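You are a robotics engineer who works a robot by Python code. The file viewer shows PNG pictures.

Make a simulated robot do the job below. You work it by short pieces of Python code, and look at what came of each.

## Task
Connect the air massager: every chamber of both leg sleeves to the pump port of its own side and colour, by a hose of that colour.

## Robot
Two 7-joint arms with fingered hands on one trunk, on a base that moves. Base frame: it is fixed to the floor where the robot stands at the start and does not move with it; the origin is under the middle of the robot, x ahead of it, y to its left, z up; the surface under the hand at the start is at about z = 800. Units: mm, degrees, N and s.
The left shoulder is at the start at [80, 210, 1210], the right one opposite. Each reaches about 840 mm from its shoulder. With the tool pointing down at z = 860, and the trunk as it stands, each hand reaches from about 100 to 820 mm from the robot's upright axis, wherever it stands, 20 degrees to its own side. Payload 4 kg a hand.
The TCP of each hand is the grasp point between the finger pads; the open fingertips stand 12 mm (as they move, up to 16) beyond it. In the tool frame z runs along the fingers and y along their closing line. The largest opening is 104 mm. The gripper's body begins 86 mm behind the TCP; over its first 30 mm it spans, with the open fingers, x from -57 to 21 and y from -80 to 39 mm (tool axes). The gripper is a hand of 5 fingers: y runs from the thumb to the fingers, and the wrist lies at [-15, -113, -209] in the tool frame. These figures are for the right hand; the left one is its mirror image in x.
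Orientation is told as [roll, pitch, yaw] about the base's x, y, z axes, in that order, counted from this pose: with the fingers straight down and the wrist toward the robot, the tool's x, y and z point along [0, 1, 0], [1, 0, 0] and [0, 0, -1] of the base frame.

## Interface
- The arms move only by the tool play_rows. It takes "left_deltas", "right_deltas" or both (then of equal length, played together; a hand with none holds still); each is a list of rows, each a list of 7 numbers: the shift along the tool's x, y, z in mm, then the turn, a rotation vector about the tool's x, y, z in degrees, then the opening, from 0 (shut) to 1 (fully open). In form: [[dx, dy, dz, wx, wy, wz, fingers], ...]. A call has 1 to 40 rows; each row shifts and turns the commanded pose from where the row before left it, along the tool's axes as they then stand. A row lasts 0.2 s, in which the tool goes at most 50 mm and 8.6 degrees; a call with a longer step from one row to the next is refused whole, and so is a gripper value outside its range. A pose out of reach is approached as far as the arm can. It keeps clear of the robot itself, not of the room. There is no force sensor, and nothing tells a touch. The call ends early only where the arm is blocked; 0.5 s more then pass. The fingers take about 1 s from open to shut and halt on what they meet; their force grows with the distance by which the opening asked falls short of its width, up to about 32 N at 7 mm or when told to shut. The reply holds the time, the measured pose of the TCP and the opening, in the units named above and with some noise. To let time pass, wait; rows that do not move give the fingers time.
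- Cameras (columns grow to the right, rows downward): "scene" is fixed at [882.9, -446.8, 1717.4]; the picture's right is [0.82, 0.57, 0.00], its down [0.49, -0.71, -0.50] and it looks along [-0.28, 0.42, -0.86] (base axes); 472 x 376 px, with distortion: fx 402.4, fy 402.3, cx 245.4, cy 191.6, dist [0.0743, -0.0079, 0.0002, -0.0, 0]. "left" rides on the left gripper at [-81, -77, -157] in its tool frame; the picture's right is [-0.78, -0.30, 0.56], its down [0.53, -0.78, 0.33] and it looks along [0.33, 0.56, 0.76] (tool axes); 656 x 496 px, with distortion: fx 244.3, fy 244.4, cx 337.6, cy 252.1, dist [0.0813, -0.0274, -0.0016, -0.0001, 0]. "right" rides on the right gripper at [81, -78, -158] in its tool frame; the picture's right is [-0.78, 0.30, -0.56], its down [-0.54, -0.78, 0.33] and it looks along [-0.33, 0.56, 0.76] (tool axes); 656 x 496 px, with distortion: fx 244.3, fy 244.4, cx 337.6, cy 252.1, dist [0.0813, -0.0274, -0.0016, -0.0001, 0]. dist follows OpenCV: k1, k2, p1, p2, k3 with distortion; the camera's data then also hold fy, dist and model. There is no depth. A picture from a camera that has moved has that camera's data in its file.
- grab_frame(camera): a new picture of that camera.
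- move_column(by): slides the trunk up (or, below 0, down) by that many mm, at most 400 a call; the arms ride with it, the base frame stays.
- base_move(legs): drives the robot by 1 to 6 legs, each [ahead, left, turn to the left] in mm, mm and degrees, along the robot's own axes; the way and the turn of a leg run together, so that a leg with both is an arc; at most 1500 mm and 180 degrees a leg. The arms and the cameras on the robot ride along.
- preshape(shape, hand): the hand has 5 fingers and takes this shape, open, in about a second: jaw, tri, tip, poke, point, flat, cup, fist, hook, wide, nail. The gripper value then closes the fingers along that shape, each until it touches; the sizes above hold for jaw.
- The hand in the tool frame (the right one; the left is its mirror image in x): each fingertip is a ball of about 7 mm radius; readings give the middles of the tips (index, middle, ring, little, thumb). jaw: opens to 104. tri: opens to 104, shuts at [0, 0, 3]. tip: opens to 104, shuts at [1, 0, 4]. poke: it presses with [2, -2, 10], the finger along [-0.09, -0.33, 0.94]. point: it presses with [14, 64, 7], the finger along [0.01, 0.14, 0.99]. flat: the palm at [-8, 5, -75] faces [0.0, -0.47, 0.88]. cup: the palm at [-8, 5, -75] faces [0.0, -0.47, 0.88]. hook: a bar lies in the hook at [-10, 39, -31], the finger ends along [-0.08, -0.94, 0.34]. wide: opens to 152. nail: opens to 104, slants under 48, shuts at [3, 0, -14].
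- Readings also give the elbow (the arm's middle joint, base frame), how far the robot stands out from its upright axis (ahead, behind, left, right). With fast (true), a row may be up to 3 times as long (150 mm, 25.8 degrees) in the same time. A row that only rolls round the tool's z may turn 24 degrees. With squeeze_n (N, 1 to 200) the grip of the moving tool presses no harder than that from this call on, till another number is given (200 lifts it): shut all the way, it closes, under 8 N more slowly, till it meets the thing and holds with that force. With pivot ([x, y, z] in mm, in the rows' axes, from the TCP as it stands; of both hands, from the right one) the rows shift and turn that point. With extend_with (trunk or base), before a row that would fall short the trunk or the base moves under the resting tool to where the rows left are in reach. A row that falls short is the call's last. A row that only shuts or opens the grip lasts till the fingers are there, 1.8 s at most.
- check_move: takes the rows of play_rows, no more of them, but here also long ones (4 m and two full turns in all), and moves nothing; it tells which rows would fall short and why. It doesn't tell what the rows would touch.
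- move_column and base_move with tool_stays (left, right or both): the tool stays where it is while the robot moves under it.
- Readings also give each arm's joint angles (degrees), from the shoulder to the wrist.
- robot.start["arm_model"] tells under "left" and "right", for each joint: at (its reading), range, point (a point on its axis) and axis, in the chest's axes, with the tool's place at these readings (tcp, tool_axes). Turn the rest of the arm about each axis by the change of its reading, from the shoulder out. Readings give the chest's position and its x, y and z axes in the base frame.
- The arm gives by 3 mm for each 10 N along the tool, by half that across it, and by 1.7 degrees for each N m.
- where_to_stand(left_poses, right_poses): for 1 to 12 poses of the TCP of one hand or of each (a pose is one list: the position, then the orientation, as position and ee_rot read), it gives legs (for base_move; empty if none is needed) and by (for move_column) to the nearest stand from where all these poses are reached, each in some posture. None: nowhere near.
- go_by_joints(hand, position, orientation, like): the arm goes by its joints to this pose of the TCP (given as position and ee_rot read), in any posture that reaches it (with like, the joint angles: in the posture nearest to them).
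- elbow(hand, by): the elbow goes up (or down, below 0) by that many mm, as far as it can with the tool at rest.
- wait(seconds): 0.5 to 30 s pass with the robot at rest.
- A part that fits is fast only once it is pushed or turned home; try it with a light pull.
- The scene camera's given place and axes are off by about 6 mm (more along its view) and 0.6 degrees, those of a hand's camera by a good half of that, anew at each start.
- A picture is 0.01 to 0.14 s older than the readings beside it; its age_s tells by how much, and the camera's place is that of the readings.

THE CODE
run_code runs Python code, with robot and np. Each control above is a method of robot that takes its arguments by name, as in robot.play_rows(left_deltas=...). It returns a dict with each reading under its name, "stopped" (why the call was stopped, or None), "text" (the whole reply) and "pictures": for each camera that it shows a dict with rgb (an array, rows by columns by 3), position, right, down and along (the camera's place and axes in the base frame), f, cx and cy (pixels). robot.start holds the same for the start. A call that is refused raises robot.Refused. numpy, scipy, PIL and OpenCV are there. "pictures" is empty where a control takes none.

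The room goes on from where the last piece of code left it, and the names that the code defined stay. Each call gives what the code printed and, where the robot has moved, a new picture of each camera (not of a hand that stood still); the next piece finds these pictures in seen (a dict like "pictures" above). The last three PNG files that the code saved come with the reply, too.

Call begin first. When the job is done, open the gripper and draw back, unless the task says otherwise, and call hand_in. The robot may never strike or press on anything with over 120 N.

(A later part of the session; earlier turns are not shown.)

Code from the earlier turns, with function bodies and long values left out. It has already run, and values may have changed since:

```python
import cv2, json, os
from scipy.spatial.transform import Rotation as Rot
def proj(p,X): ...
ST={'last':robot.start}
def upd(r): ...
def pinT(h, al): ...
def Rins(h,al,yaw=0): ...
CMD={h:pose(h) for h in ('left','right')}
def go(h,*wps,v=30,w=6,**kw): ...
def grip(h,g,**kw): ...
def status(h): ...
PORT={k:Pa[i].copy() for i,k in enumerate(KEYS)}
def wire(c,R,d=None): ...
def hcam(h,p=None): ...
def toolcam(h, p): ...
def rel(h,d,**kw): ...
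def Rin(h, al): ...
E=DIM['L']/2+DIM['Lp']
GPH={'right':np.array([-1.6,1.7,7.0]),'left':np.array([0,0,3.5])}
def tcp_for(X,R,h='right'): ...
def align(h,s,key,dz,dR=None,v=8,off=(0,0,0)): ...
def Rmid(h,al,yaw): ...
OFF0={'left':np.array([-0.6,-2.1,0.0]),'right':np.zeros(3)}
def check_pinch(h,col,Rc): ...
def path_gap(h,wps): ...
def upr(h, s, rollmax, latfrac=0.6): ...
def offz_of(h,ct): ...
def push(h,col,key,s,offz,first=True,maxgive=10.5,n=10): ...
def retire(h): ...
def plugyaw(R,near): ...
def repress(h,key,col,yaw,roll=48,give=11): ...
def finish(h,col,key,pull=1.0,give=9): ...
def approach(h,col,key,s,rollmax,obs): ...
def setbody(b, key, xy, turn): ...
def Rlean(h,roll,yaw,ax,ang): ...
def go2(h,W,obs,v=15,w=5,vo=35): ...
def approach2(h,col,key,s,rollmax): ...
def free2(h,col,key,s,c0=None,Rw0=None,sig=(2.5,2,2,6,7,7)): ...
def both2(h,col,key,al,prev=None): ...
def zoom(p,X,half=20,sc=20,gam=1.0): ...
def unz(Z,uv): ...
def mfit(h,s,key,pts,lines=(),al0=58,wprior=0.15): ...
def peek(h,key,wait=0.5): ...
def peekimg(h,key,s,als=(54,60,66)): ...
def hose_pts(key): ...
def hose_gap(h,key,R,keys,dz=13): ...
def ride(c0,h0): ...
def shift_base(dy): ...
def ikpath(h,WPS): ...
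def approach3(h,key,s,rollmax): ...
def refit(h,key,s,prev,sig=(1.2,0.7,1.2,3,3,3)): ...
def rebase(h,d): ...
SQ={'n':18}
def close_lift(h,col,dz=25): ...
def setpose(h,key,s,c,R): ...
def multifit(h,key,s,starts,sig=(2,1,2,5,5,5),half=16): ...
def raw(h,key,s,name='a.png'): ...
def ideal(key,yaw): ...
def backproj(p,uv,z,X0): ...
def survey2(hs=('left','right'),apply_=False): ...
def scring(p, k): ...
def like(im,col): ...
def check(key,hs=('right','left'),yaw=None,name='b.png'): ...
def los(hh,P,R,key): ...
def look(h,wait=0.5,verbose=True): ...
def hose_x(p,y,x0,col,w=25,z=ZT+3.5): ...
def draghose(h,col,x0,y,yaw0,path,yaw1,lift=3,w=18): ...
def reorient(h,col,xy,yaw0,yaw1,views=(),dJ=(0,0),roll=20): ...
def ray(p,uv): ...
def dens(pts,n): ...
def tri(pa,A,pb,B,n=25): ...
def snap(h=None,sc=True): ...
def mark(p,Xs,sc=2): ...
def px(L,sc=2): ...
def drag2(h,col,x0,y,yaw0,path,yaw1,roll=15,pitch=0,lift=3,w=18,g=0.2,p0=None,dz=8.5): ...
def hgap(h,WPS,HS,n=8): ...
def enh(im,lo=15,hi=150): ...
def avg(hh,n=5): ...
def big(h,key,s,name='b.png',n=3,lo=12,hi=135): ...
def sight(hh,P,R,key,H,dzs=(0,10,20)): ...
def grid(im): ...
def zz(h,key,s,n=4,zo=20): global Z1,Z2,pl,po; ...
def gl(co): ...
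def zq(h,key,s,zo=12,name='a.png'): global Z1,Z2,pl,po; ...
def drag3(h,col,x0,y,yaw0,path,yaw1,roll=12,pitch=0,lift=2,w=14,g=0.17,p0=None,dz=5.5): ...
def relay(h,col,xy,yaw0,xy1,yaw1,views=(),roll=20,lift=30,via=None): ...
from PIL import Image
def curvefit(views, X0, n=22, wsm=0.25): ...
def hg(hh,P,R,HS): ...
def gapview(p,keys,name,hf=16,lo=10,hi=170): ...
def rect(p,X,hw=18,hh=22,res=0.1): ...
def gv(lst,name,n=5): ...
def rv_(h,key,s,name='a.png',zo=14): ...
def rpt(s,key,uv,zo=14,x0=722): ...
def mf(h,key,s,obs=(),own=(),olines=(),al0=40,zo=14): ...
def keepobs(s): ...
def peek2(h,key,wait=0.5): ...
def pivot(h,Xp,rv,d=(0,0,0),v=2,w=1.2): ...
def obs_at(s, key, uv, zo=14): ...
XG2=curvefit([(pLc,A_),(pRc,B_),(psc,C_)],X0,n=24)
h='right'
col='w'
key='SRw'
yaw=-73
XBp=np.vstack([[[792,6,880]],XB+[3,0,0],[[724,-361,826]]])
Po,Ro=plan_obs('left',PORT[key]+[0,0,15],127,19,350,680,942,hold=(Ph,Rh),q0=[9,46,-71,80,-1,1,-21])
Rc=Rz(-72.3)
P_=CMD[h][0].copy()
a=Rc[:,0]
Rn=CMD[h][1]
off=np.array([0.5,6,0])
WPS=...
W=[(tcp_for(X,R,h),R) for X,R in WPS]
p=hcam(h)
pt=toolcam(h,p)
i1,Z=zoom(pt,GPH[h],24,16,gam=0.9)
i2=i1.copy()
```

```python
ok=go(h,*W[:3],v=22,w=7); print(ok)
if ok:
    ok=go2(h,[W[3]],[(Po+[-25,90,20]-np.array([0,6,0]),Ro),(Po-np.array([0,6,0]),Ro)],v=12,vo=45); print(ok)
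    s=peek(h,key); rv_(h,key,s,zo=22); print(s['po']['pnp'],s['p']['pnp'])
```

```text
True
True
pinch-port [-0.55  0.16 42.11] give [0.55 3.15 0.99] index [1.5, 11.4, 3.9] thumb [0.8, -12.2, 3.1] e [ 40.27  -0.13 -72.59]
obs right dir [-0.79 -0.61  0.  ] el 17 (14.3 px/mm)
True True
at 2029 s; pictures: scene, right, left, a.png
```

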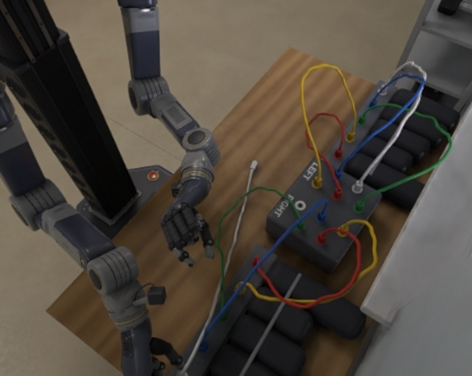

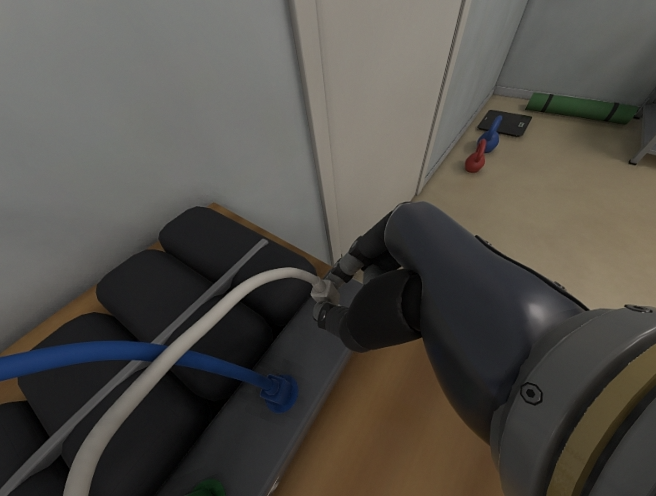

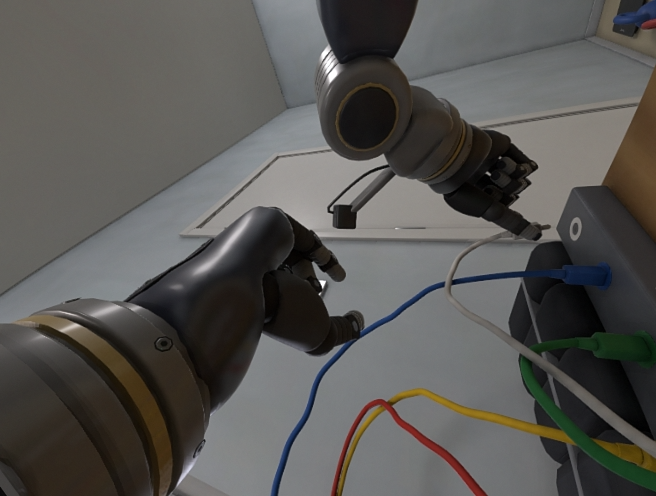

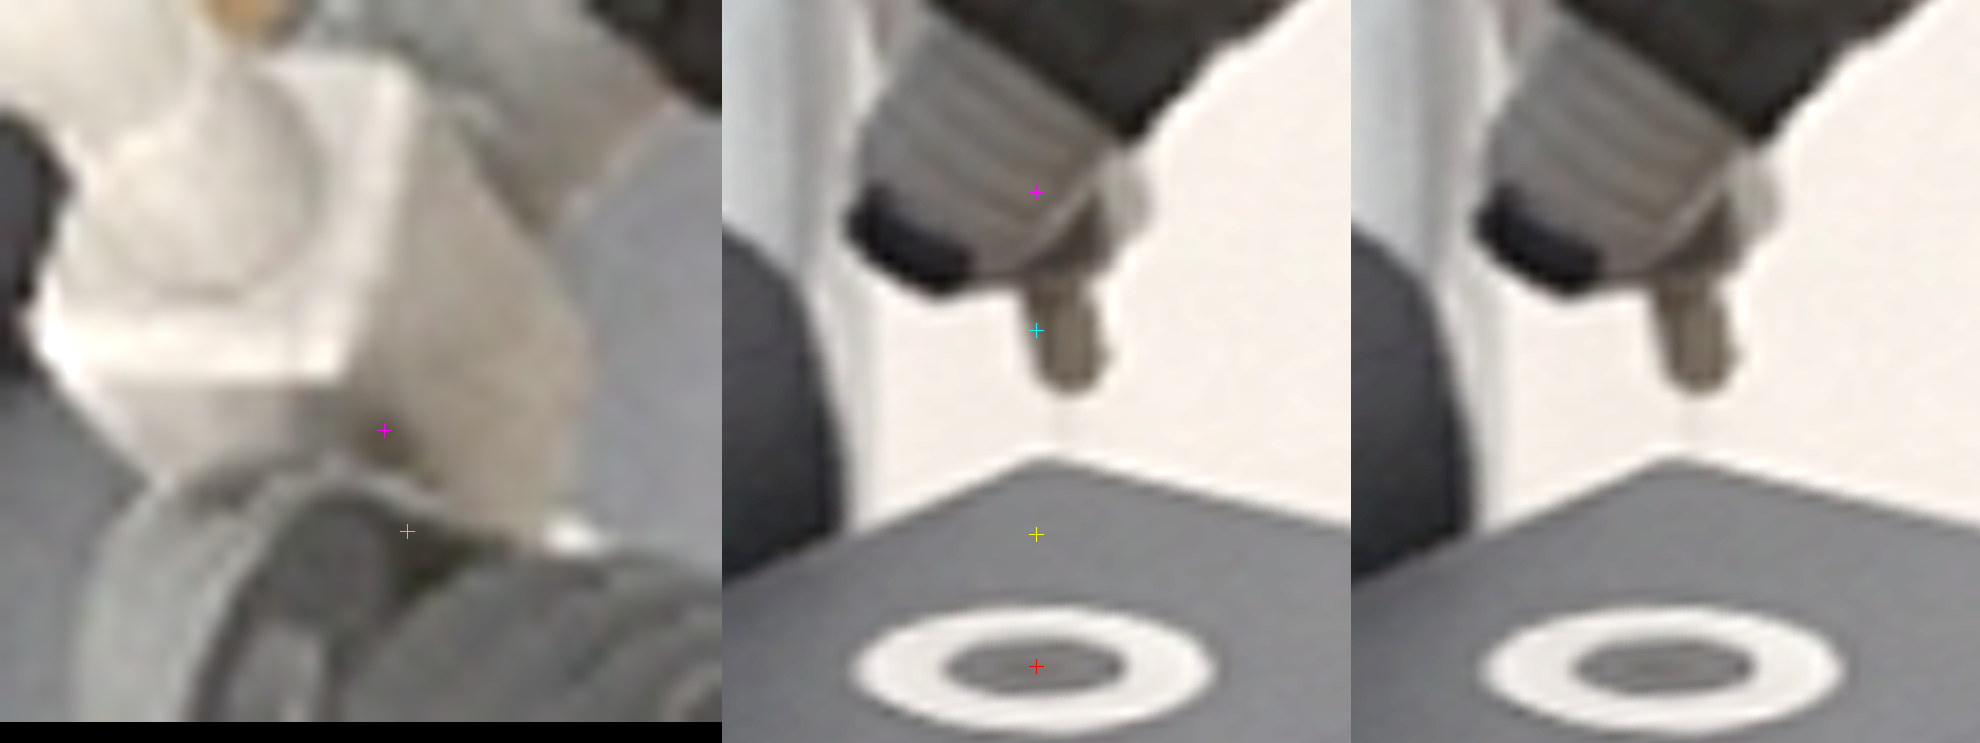

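```python
s=mf(h,key,s,obs=[((22.5,0,0),(1072,392)),((12.5,6,6),(1148,215)),((12.5,-6,6),(1108,272))],own=[((-12.5,-6,-6),(32,330)),((-12.5,-6,6),(340,372)),((-12.5,6,6),(408,68)),((12.5,6,6),(590,345))],al0=52,zo=22)
keepobs(s); dR=upr(h,s,54,latfrac=0.6); print(np.degrees(Rot.from_matrix(dR).as_rotvec()))
align(h,s,key,3.0,dR); s0=s; s=peek2(h,key)
s['cw'],s['Rw']=s['P']+s['Rt']@s0['ct'],s['Rt']@s0['Rpt']; print('pred tip',s['cw']+E*s['Rw'][:,0]-PORT[key]); rv_(h,key,s)
```

```text
manual fit: centre [ 1.5   0.63 42.7 ] axis [-0.14 -0.13 -0.98] tip [-1.76 -2.39 20.44] in hand [0.38 1.86 7.91] [50.48  4.69] res [-0.9 -0.5  0.3 -0.5  0.3  0.   1.5  0.1 -0.7 -1.1 -0.   1.1 -1.7  0.1]
[ 5.78 -8.88  0.  ]
pinch-port [-3.46 -0.95 24.01] give [-0.74  1.81  0.27] index [1.5, 11.4, 3.9] thumb [0.8, -12.2, 3.1] e [ 50.53   2.96 -72.18]
pred tip [-1.3  -1.19  2.27]
obs right dir [-0.79 -0.61  0.  ] el 18 (14.3 px/mm)
at 2031 s; pictures: scene, right, a.png
```

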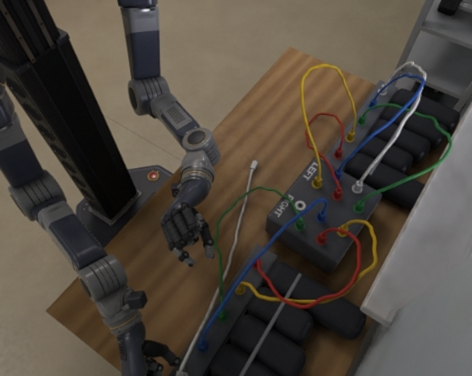

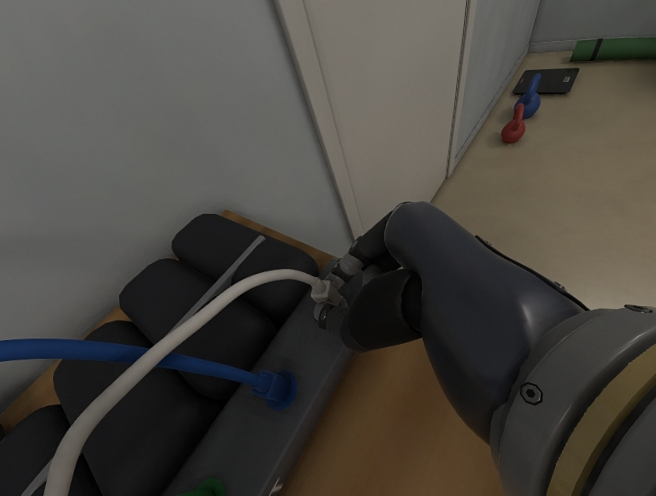

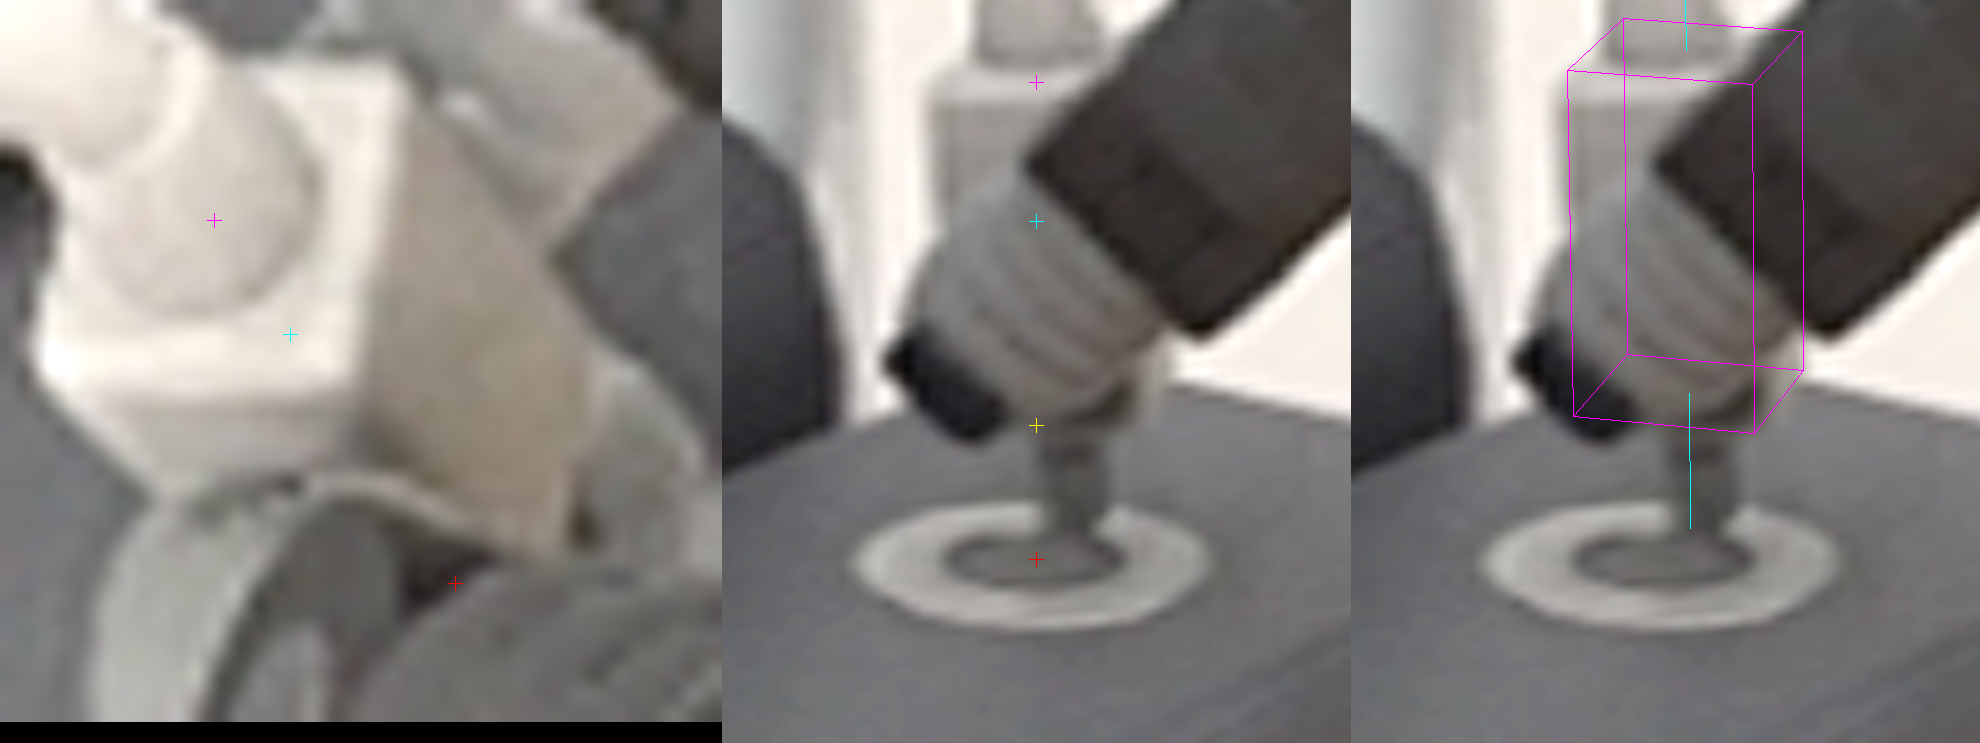

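```python
s=mf(h,key,s,obs=[((22.5,0,0),(1077,535)),((-12.5,-6,-6),(930,100)),((12.5,-6,6),(1130,428))],own=[((-12.5,-6,-6),(34,358)),((-12.5,-6,6),(350,392)),((-12.5,6,6),(400,70)),((12.5,6,6),(592,350))],al0=54)
dR=upr(h,s,55,latfrac=0.8); print(np.degrees(Rot.from_matrix(dR).as_rotvec()))
OFF0[h]=s['P']-CMD[h][0]
align(h,s,key,1.5,dR,v=4); rel(h,[0,0,-4.5],v=2.5); s=peek2(h,key); rv_(h,key,s)
```

```text
manual fit: centre [-1.71 -0.42 24.13] axis [-0.02 -0.07 -1.  ] tip [-2.14 -2.08  1.5 ] in hand [-0.35  1.73  8.33] [52.87  6.61] res [-0.  -0.1 -1.7 -1.2  2.1 -0.1  1.2  0.2 -2.5 -1.1 -0.4  2.5 -0.1 -0.4]
[ 3.51 -1.34  0.  ]
pinch-port [-1.39  0.34 19.29] give [ 0.43  0.59 -0.22] index [1.5, 11.4, 3.9] thumb [1.6, -12.5, 2.6] e [ 52.96   5.72 -71.91]
obs right dir [-0.79 -0.61  0.  ] el 18 (14.3 px/mm)
at 2034 s; pictures: scene, right, a.png
```

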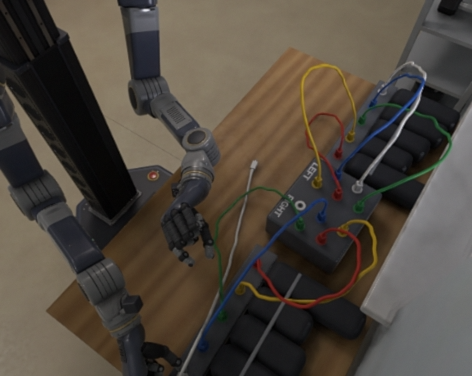

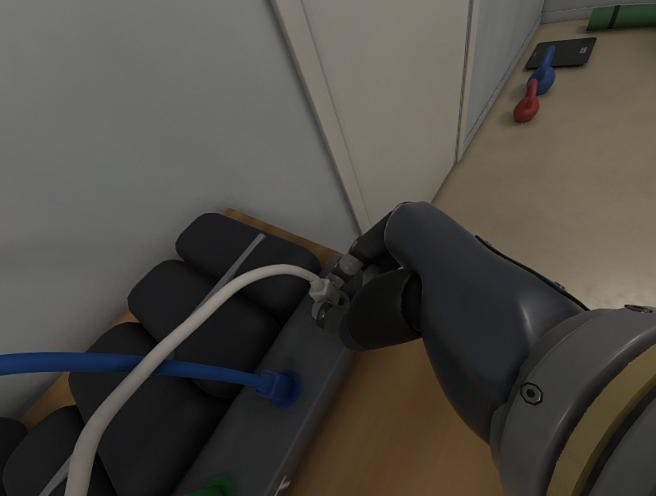

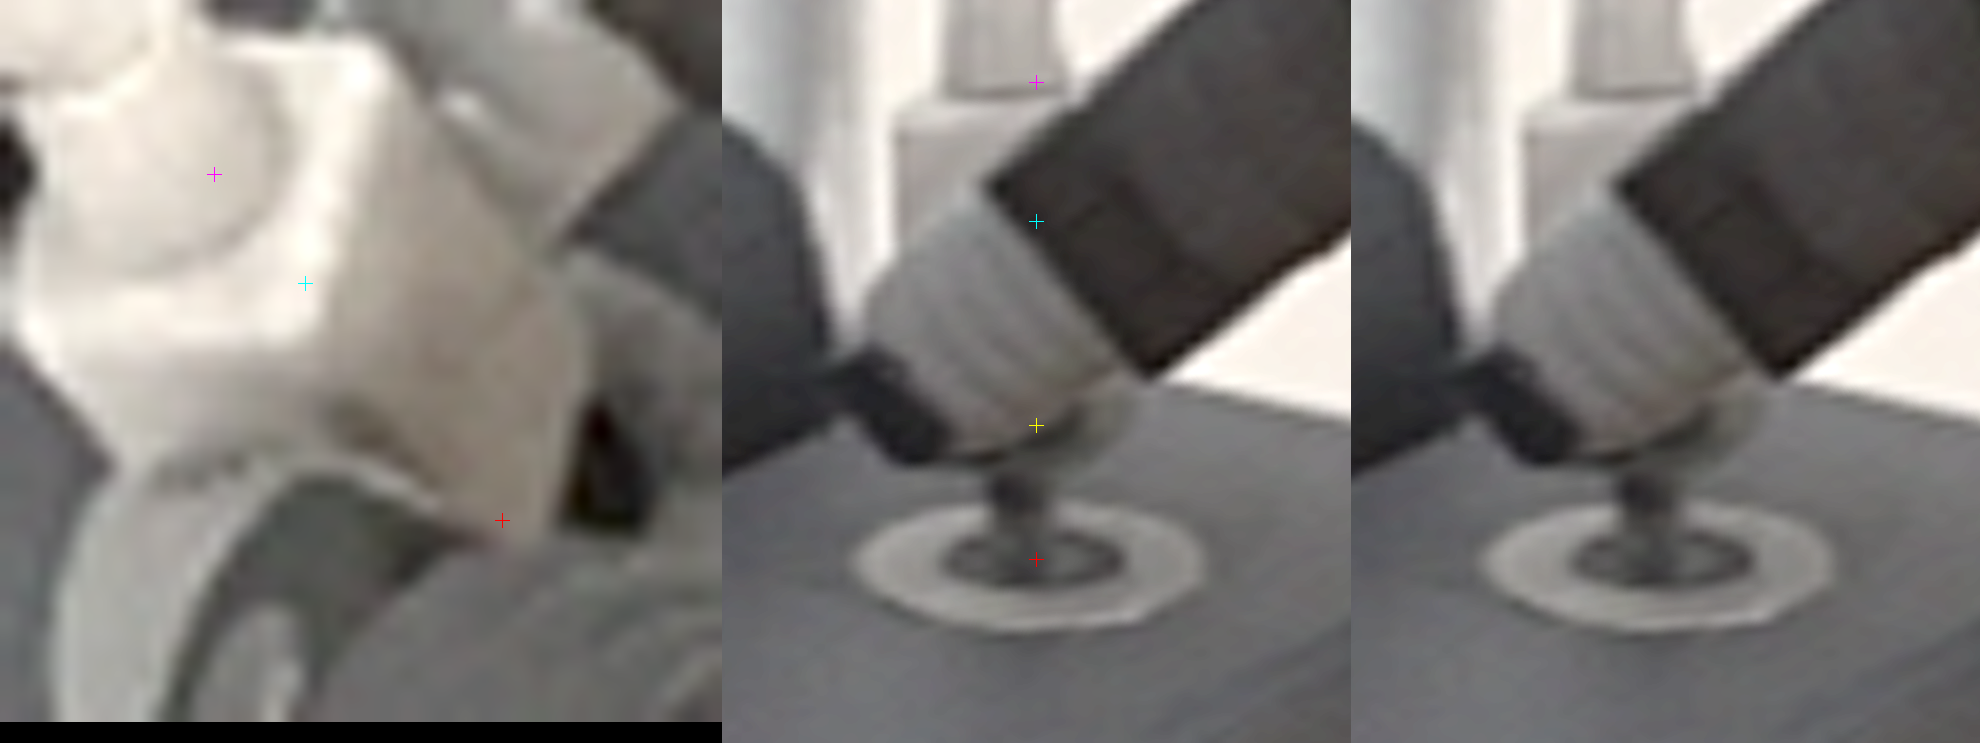

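```python
rel(h,[-1.2,-0.5,-3],v=2); s=peek2(h,key)
rel(h,[0,0,-3],v=2); s=peek2(h,key); rv_(h,key,s)
```

```text
pinch-port [-2.71 -1.22 18.54] give [ 0.31 -0.44  2.01] index [1.5, 11.4, 3.9] thumb [1.4, -10.9, 2.8] e [ 53.05   5.5  -72.02]
pinch-port [-2.51 -2.33 18.26] give [ 0.51 -1.54  4.74] index [1.5, 11.4, 3.9] thumb [1.4, -10.9, 2.8] e [ 52.98   5.48 -72.11]
obs right dir [-0.79 -0.61  0.  ] el 18 (14.3 px/mm)
at 2037 s; pictures: scene, a.png
```

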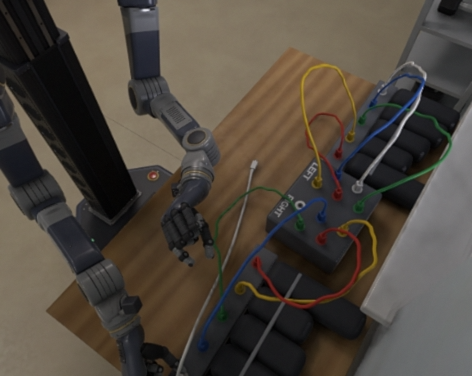

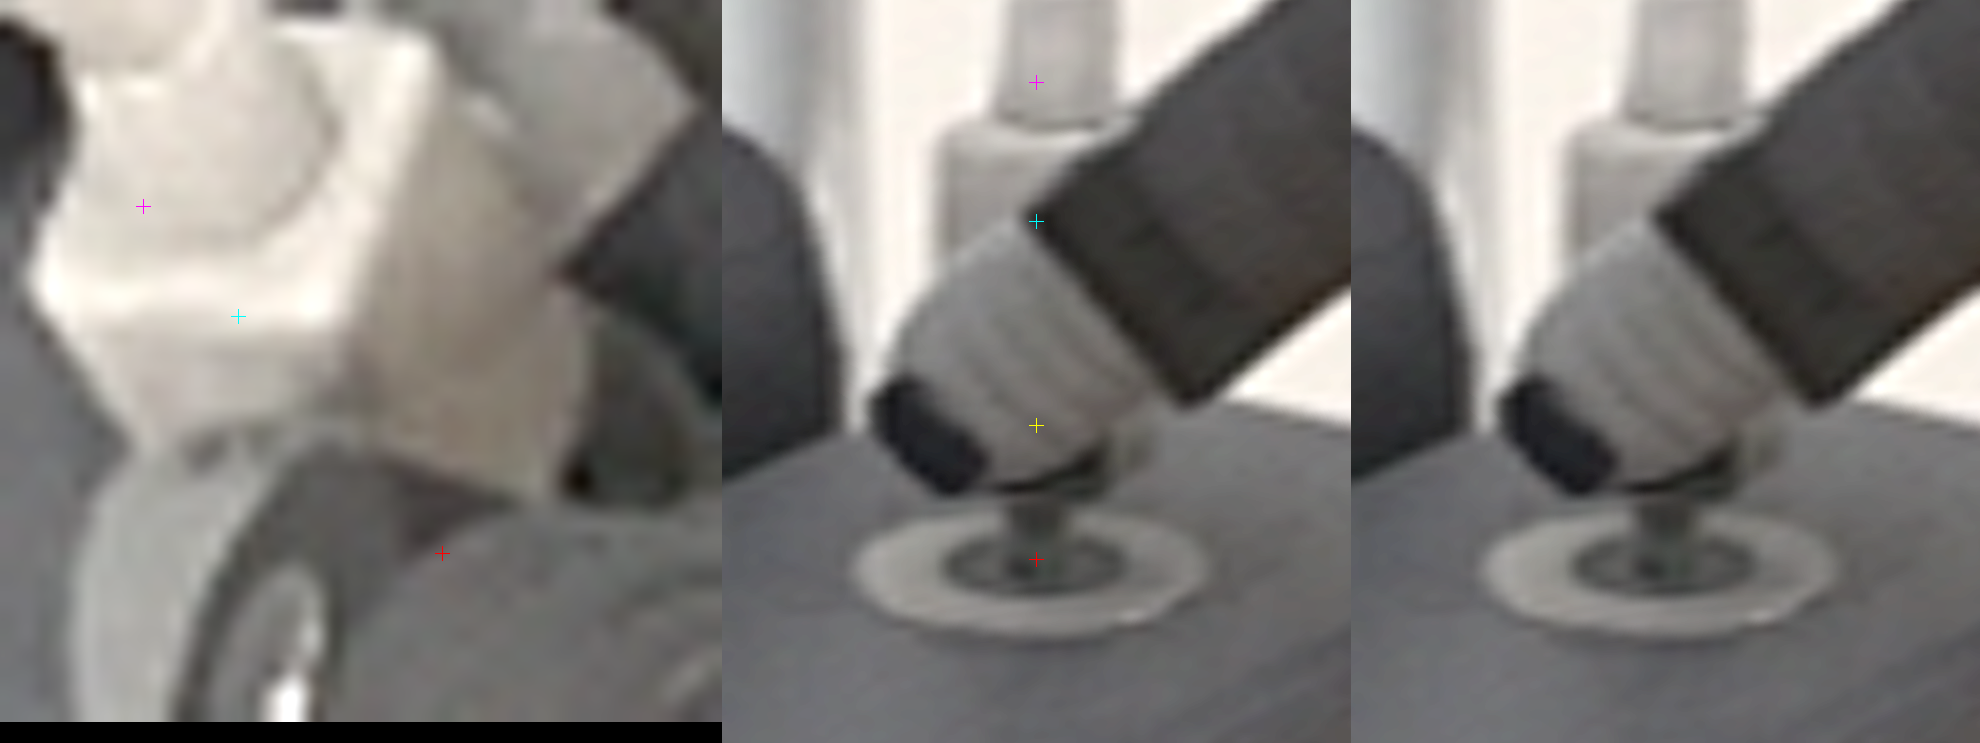

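```python
s=mf(h,key,s,obs=[((-12.5,-6,-6),(943,145)),((-12.5,0,0),(1060,118)),((19,0,0),(1036,565))],own=[((-12.5,-6,-6),(34,290)),((-12.5,-6,6),(342,332)),((-12.5,6,6),(432,42)),((12.5,6,6),(590,345))],al0=54)
top=s['cw']-12.5*s['Rw'][:,0]-PORT[key]; print('top',top)
d=np.r_[-0.7*top[:2],0]
rel(h,d+[0,0,2],v=2); s=peek2(h,key); rel(h,[0,0,-3],v=2); s=peek2(h,key); rv_(h,key,s)
```

```text
manual fit: centre [ 0.59 -3.09 17.89] axis [ 0.01  0.06 -1.  ] tip [ 0.85 -1.68 -4.77] in hand [-0.13  3.4   9.3 ] [51.26  2.29] res [-0.5 -1.5  2.6 -0.7 -0.2 -1.   1.7 -0.1 -1.5 -0.5 -1.6  1.5 -0.9  0.1]
top [ 0.45 -3.87 30.36]
pinch-port [-2.26  1.41 18.04] give [ 1.05 -0.52  2.5 ] index [1.5, 11.4, 3.9] thumb [-2.0, -10.7, 1.6] e [ 53.17   5.45 -72.  ]
pinch-port [-1.68  0.87 17.17] give [ 1.63 -1.05  4.63] index [1.5, 11.4, 3.9] thumb [-1.0, -11.7, 2.1] e [ 53.17   5.41 -72.04]
obs right dir [-0.79 -0.61  0.  ] el 18 (14.3 px/mm)
at 2040 s; pictures: scene, right, a.png
```

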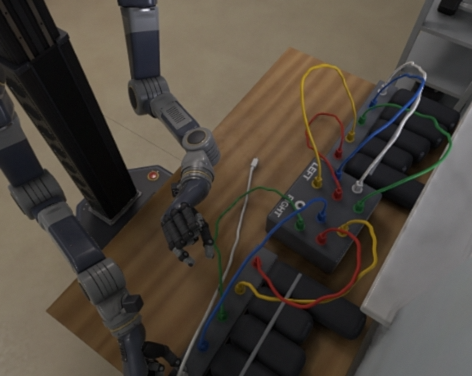

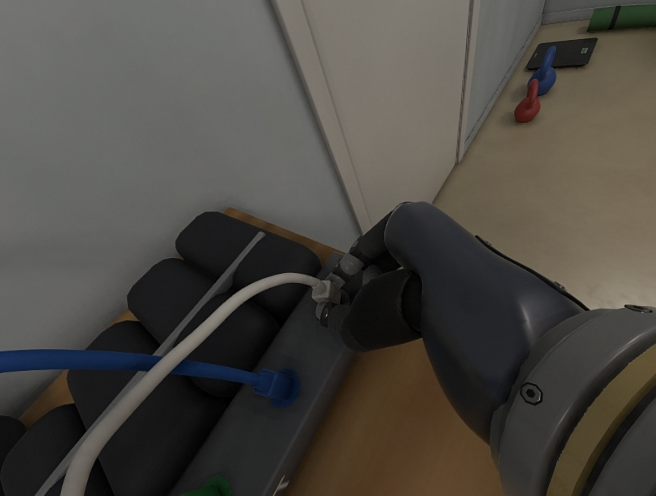

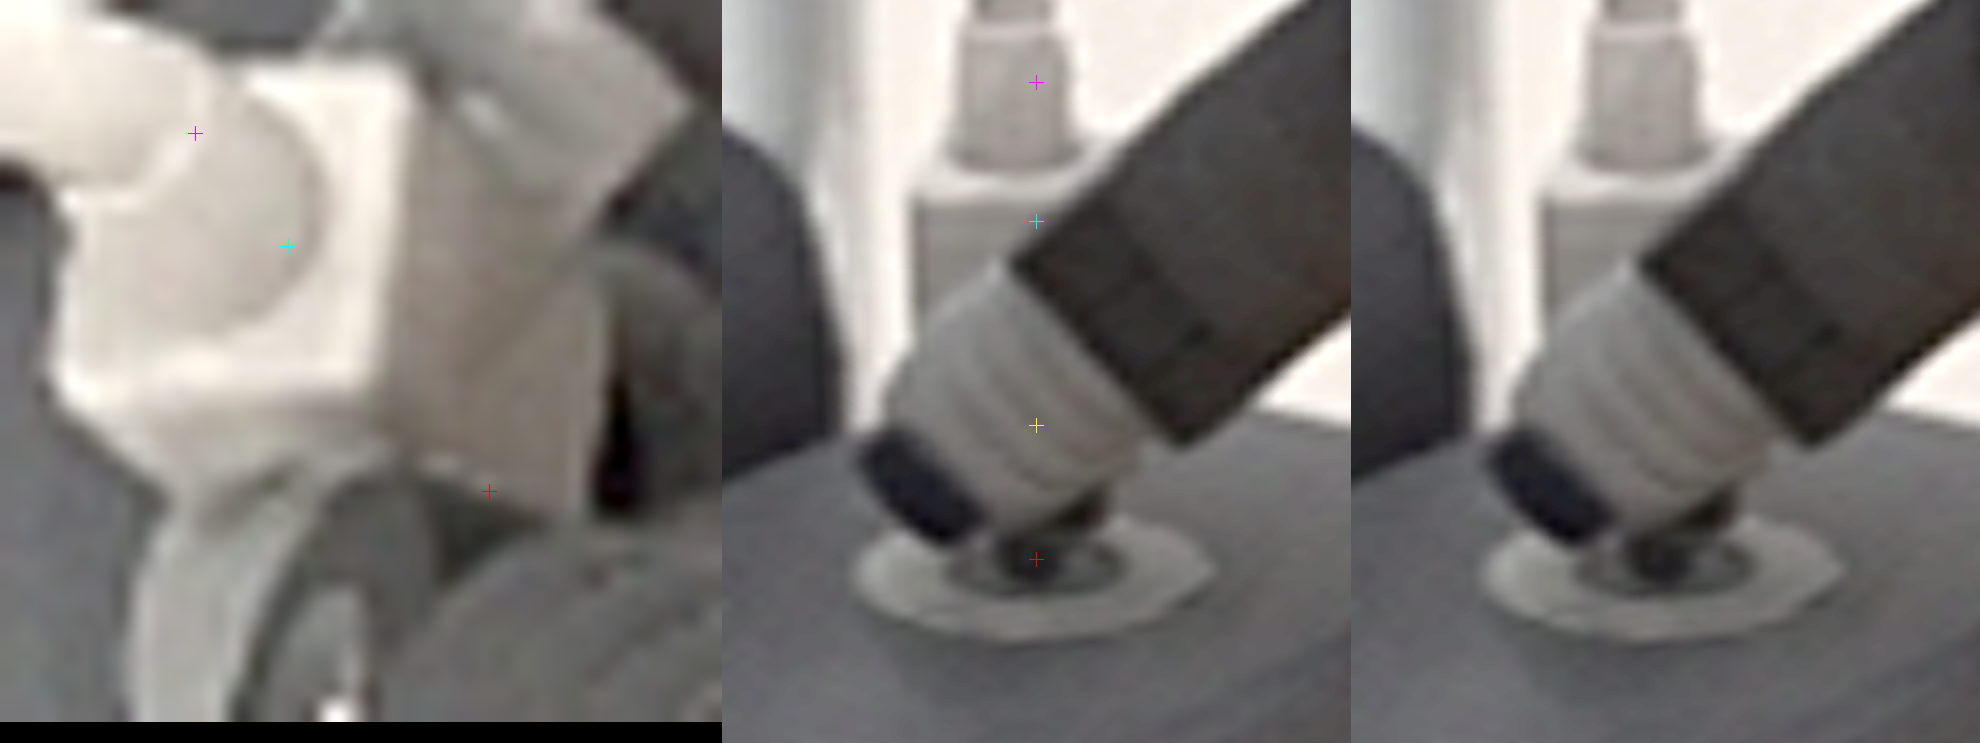

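```python
rel(h,[0.5,-0.8,3.3],v=2); grip(h,0,squeeze_n=3); upd(robot.wait(seconds=0.5)); s=peek2(h,key,0); rv_(h,key,s,'b.png')
grip(h,0,squeeze_n=20); s=peek2(h,key); rv_(h,key,s)
```

```text
pinch-port [-2.24  0.07 15.48] give [ 0.59 -1.06 -0.35] index [1.0, 12.7, 4.8] thumb [0.4, -13.4, 2.5] e [ 52.99   5.58 -71.96]
obs right dir [-0.79 -0.61  0.  ] el 18 (14.3 px/mm)
pinch-port [-2.24  0.45 15.22] give [ 0.6  -0.69 -0.6 ] index [0.8, 12.0, 4.2] thumb [1.4, -10.4, 2.6] e [ 52.97   5.6  -71.97]
obs right dir [-0.79 -0.61  0.  ] el 18 (14.3 px/mm)
at 2044 s; pictures: scene, b.png, a.png
```

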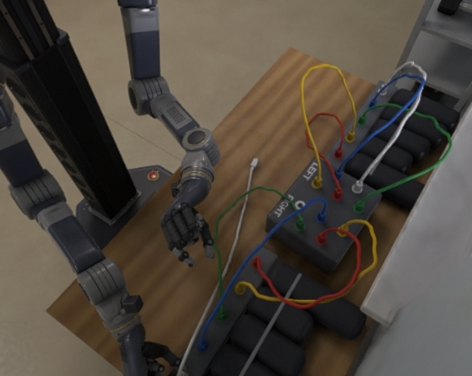

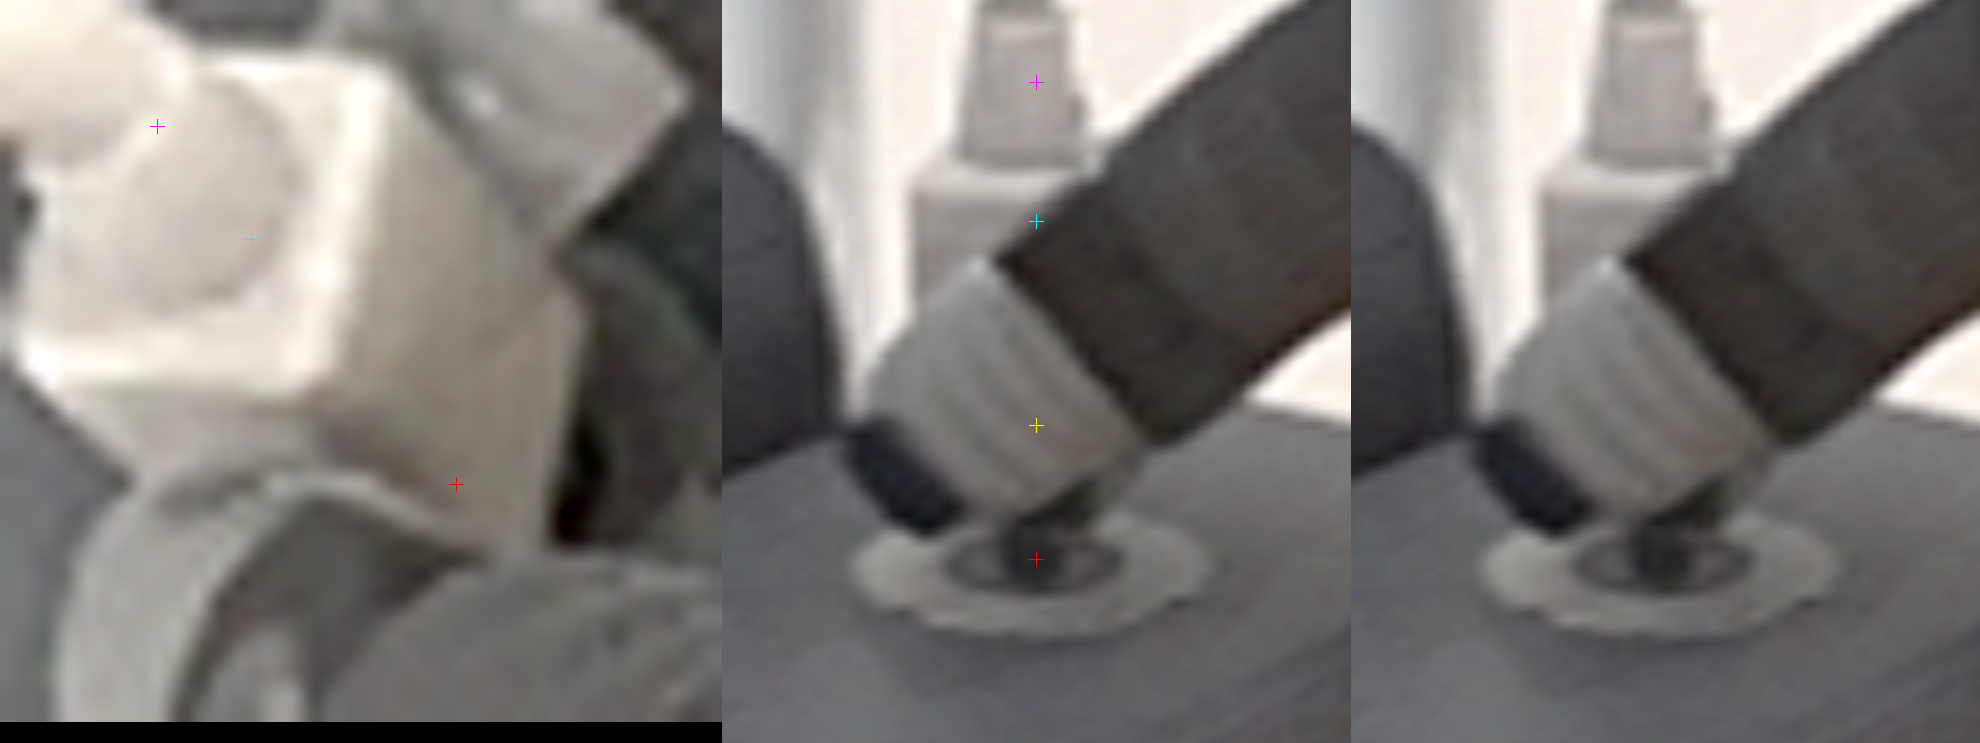

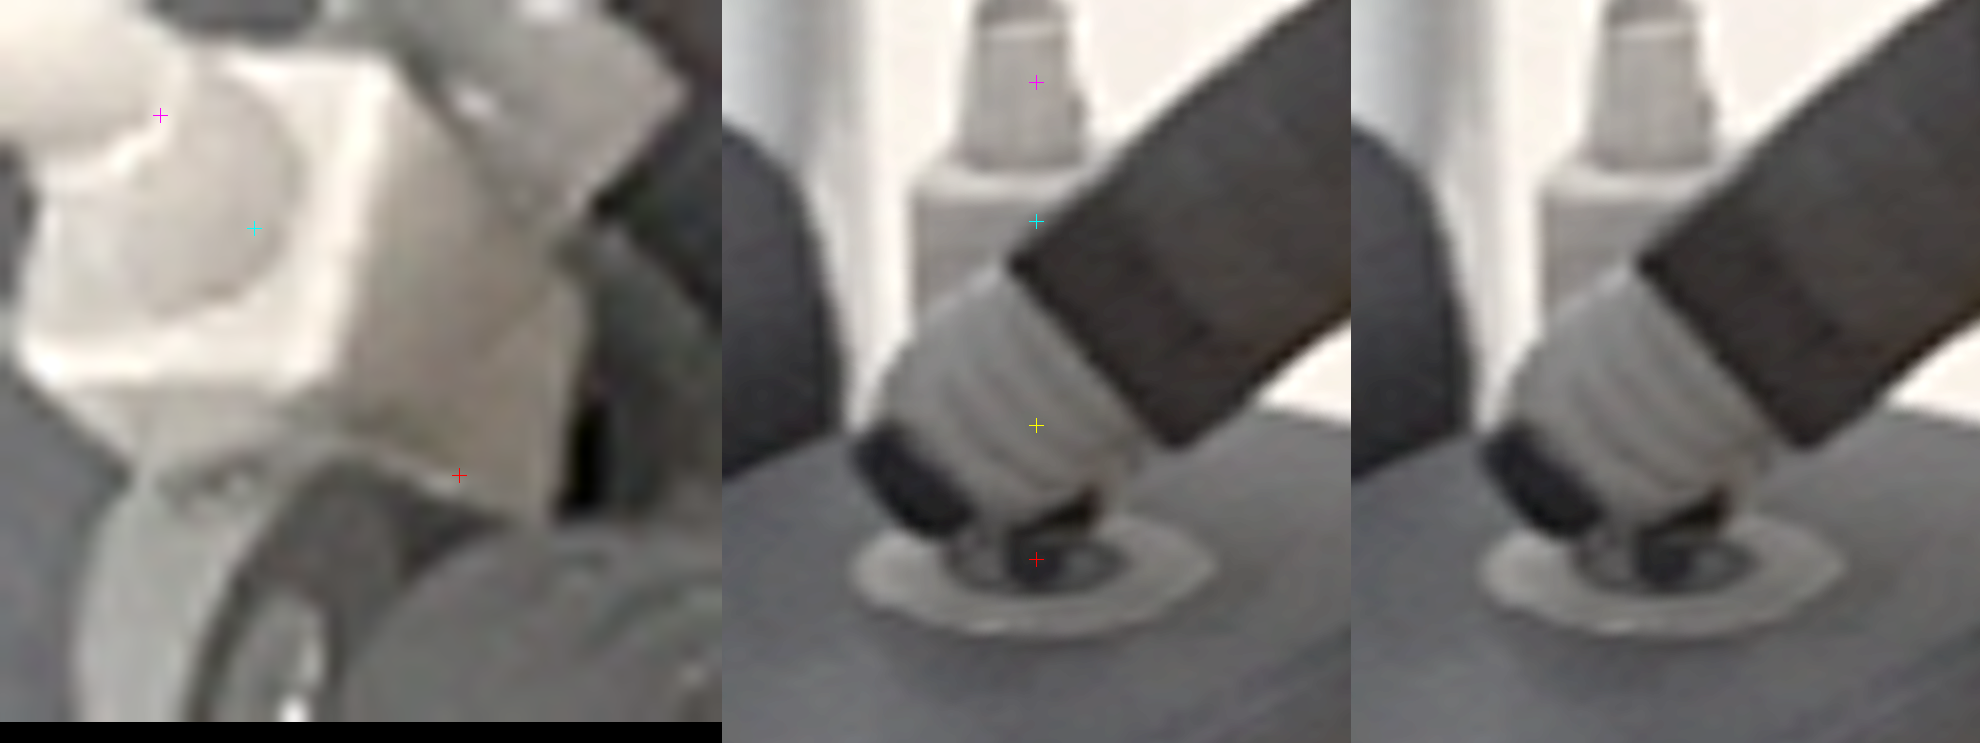

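```python
rel(h,[0,-0.6,-4.5],v=2); s=peek2(h,key)
for dz in (-3,-2.5):
    f=ST['last'][h+'_fingertips']; z1=(s['P']+s['Rt']@GPH[h]-PORT[key])[2]
    if z1<12 or abs(f[0][0]-f[4][0])>3.5: break
    rel(h,[0,0,dz],v=2); s=peek2(h,key)
rv_(h,key,s)
```

```text
pinch-port [-3.04 -0.7  15.53] give [-0.21 -1.23  4.2 ] index [0.8, 11.4, 4.5] thumb [2.2, -11.6, 2.9] e [ 53.03   5.51 -72.01]
pinch-port [-2.5  -0.52 13.05] give [ 0.29 -1.04  4.69] index [1.9, 11.4, 4.3] thumb [2.2, -11.5, 3.8] e [ 53.41   5.31 -72.  ]
pinch-port [-2.45 -0.68 12.98] give [ 0.34 -1.21  7.12] index [1.9, 11.4, 4.3] thumb [2.2, -11.5, 3.8] e [ 53.44   5.33 -71.91]
obs right dir [-0.79 -0.61  0.  ] el 18 (14.3 px/mm)
at 2048 s; pictures: scene, a.png
```

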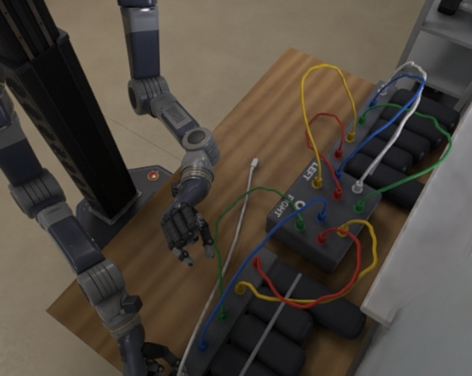

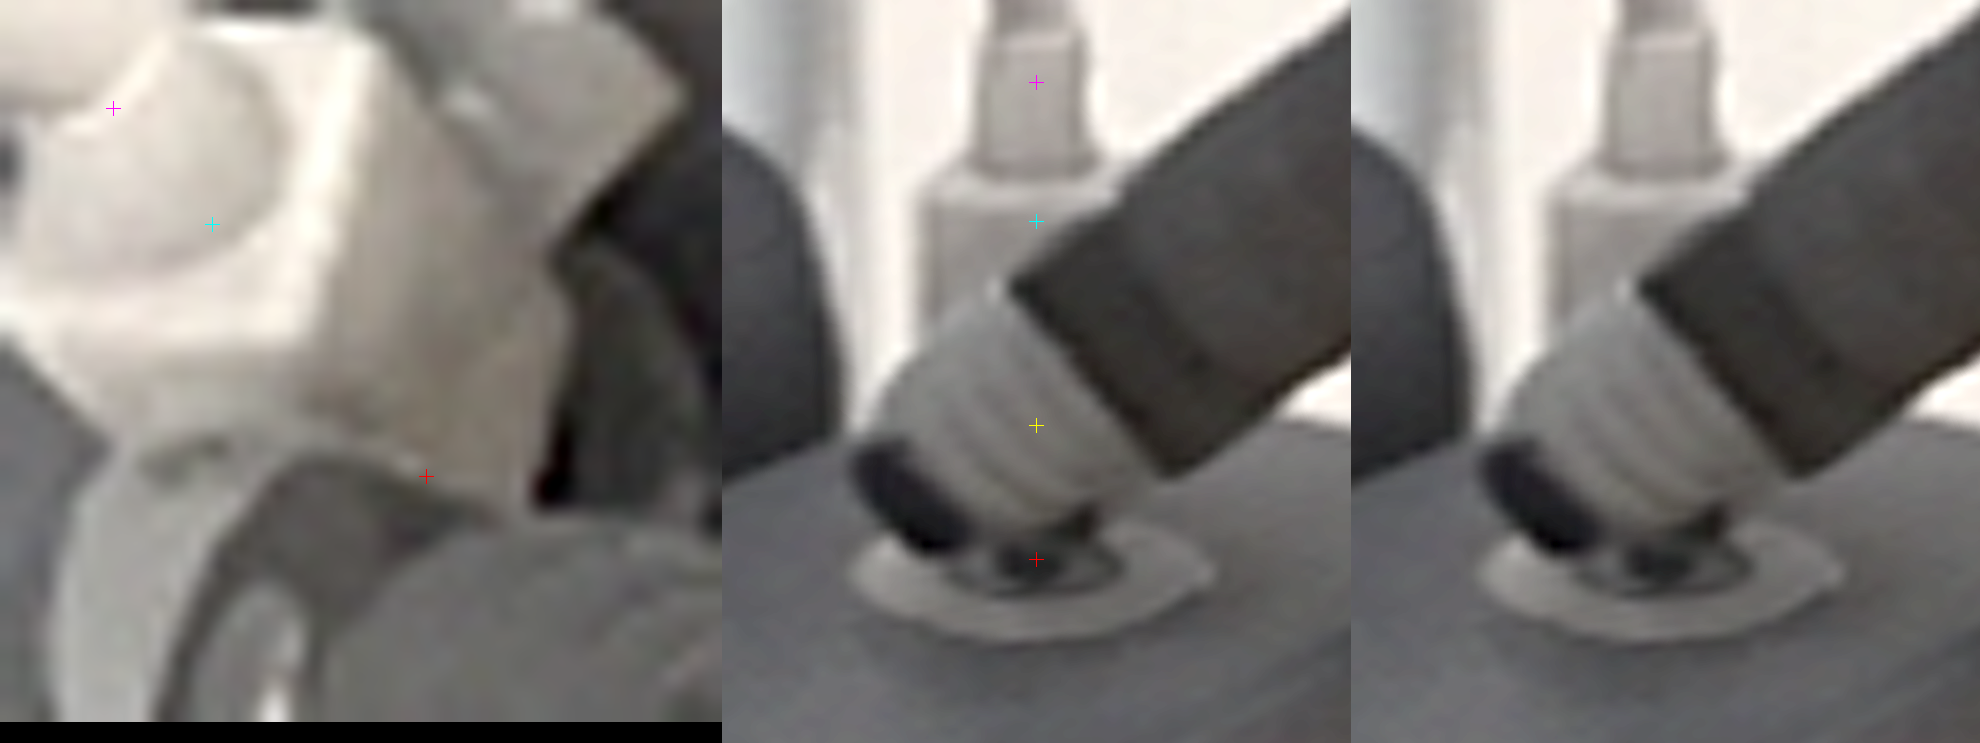

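```python
grip(h,0,squeeze_n=27); rel(h,[0,0.3,-2.5],v=2); s=peek2(h,key); rv_(h,key,s)
```

```text
pinch-port [-1.87 -0.11  9.83] give [ 0.91 -0.91  6.47] index [1.0, 11.5, 4.3] thumb [1.2, -11.1, 3.1] e [ 53.42   5.23 -72.07]
obs right dir [-0.79 -0.61  0.  ] el 18 (14.3 px/mm)
at 2050 s; pictures: scene, a.png
```

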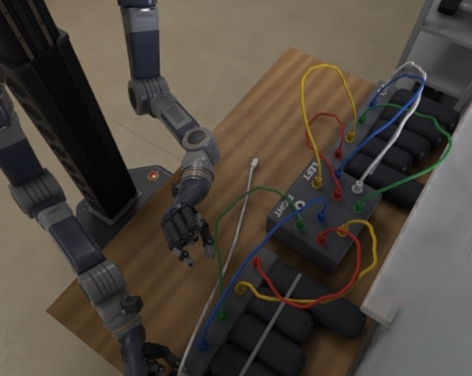

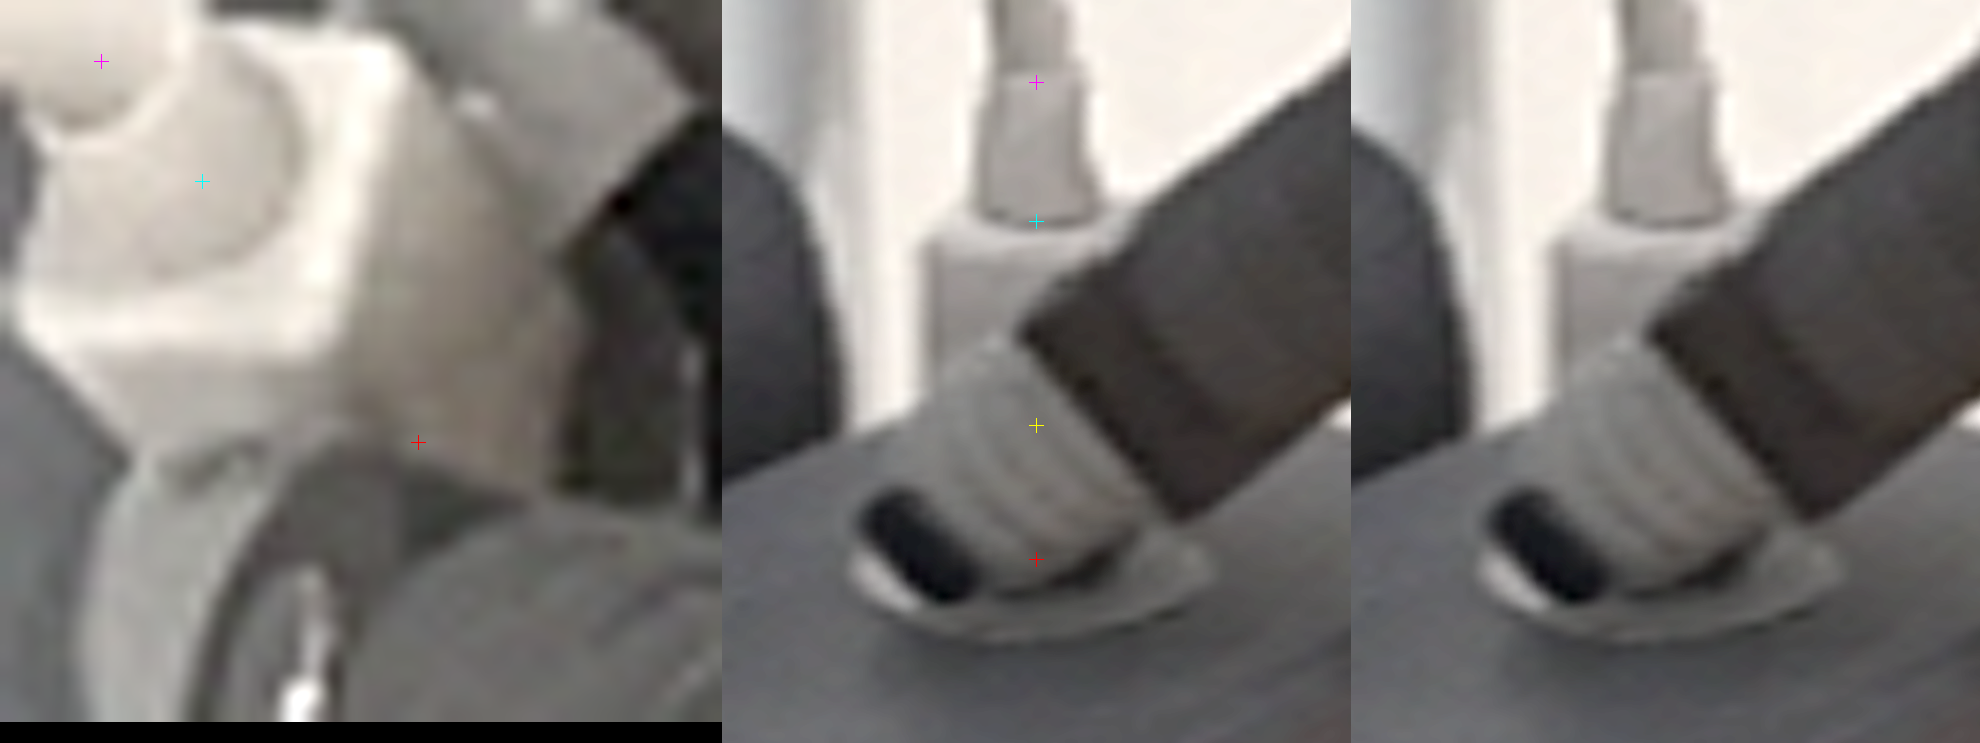

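```python
rel(h,[0,0,-2],v=2); s=peek2(h,key)
finish(h,col,key); status(h)
po=look('left',wait=0,verbose=False); gv([(po,'SRw'),(po,'SRb'),(po,'SRg')],'a.png')
```

```text
pinch-port [-2.49 -0.44 11.07] give [ 0.28 -1.24  9.7 ] index [1.0, 11.5, 4.3] thumb [1.2, -11.1, 3.1] e [ 53.43   5.1  -72.04]
press 11.1/9.7  pull 12.4/-0.6  press 10.6/8.6 (pinch height/give)
pnp right SRg~ SRb~ SRw~ shift [ 0.53 -1.4   0.82] rot [ 0.23 -0.09 -0.22] rms 0.12
right true tcp [ 654.86 -459.44  898.36] [ 52.77   5.51 -71.89] off [-0.12  3.03  0.69]
pnp left SRb~ shift [-1.68 -0.09 -2.59] rot [ 0.11  0.56 -0.15] rms 0.05
left true tcp [ 662.38 -263.92 1026.68] [  73.64  -30.95 -109.64] off [ -1.     6.51 -11.11]
SRw gap 1.2 centre [0.22 0.84] axis [-0.03 -0.05 -1.  ] score 0.46
right [ 654.2 -457.4  898.3] [ 52.8   5.8 -72. ] w 28.6 q [ 48.5   9.5 -22.3  99.6   6.3 -51.1  67.6] el [ 201.4 -296.6  913.4] err [-0.78  5.07  0.63] [ 0.02 -0.28  0.53]
at 2061 s; pictures: scene, right, b.png, a.png
```

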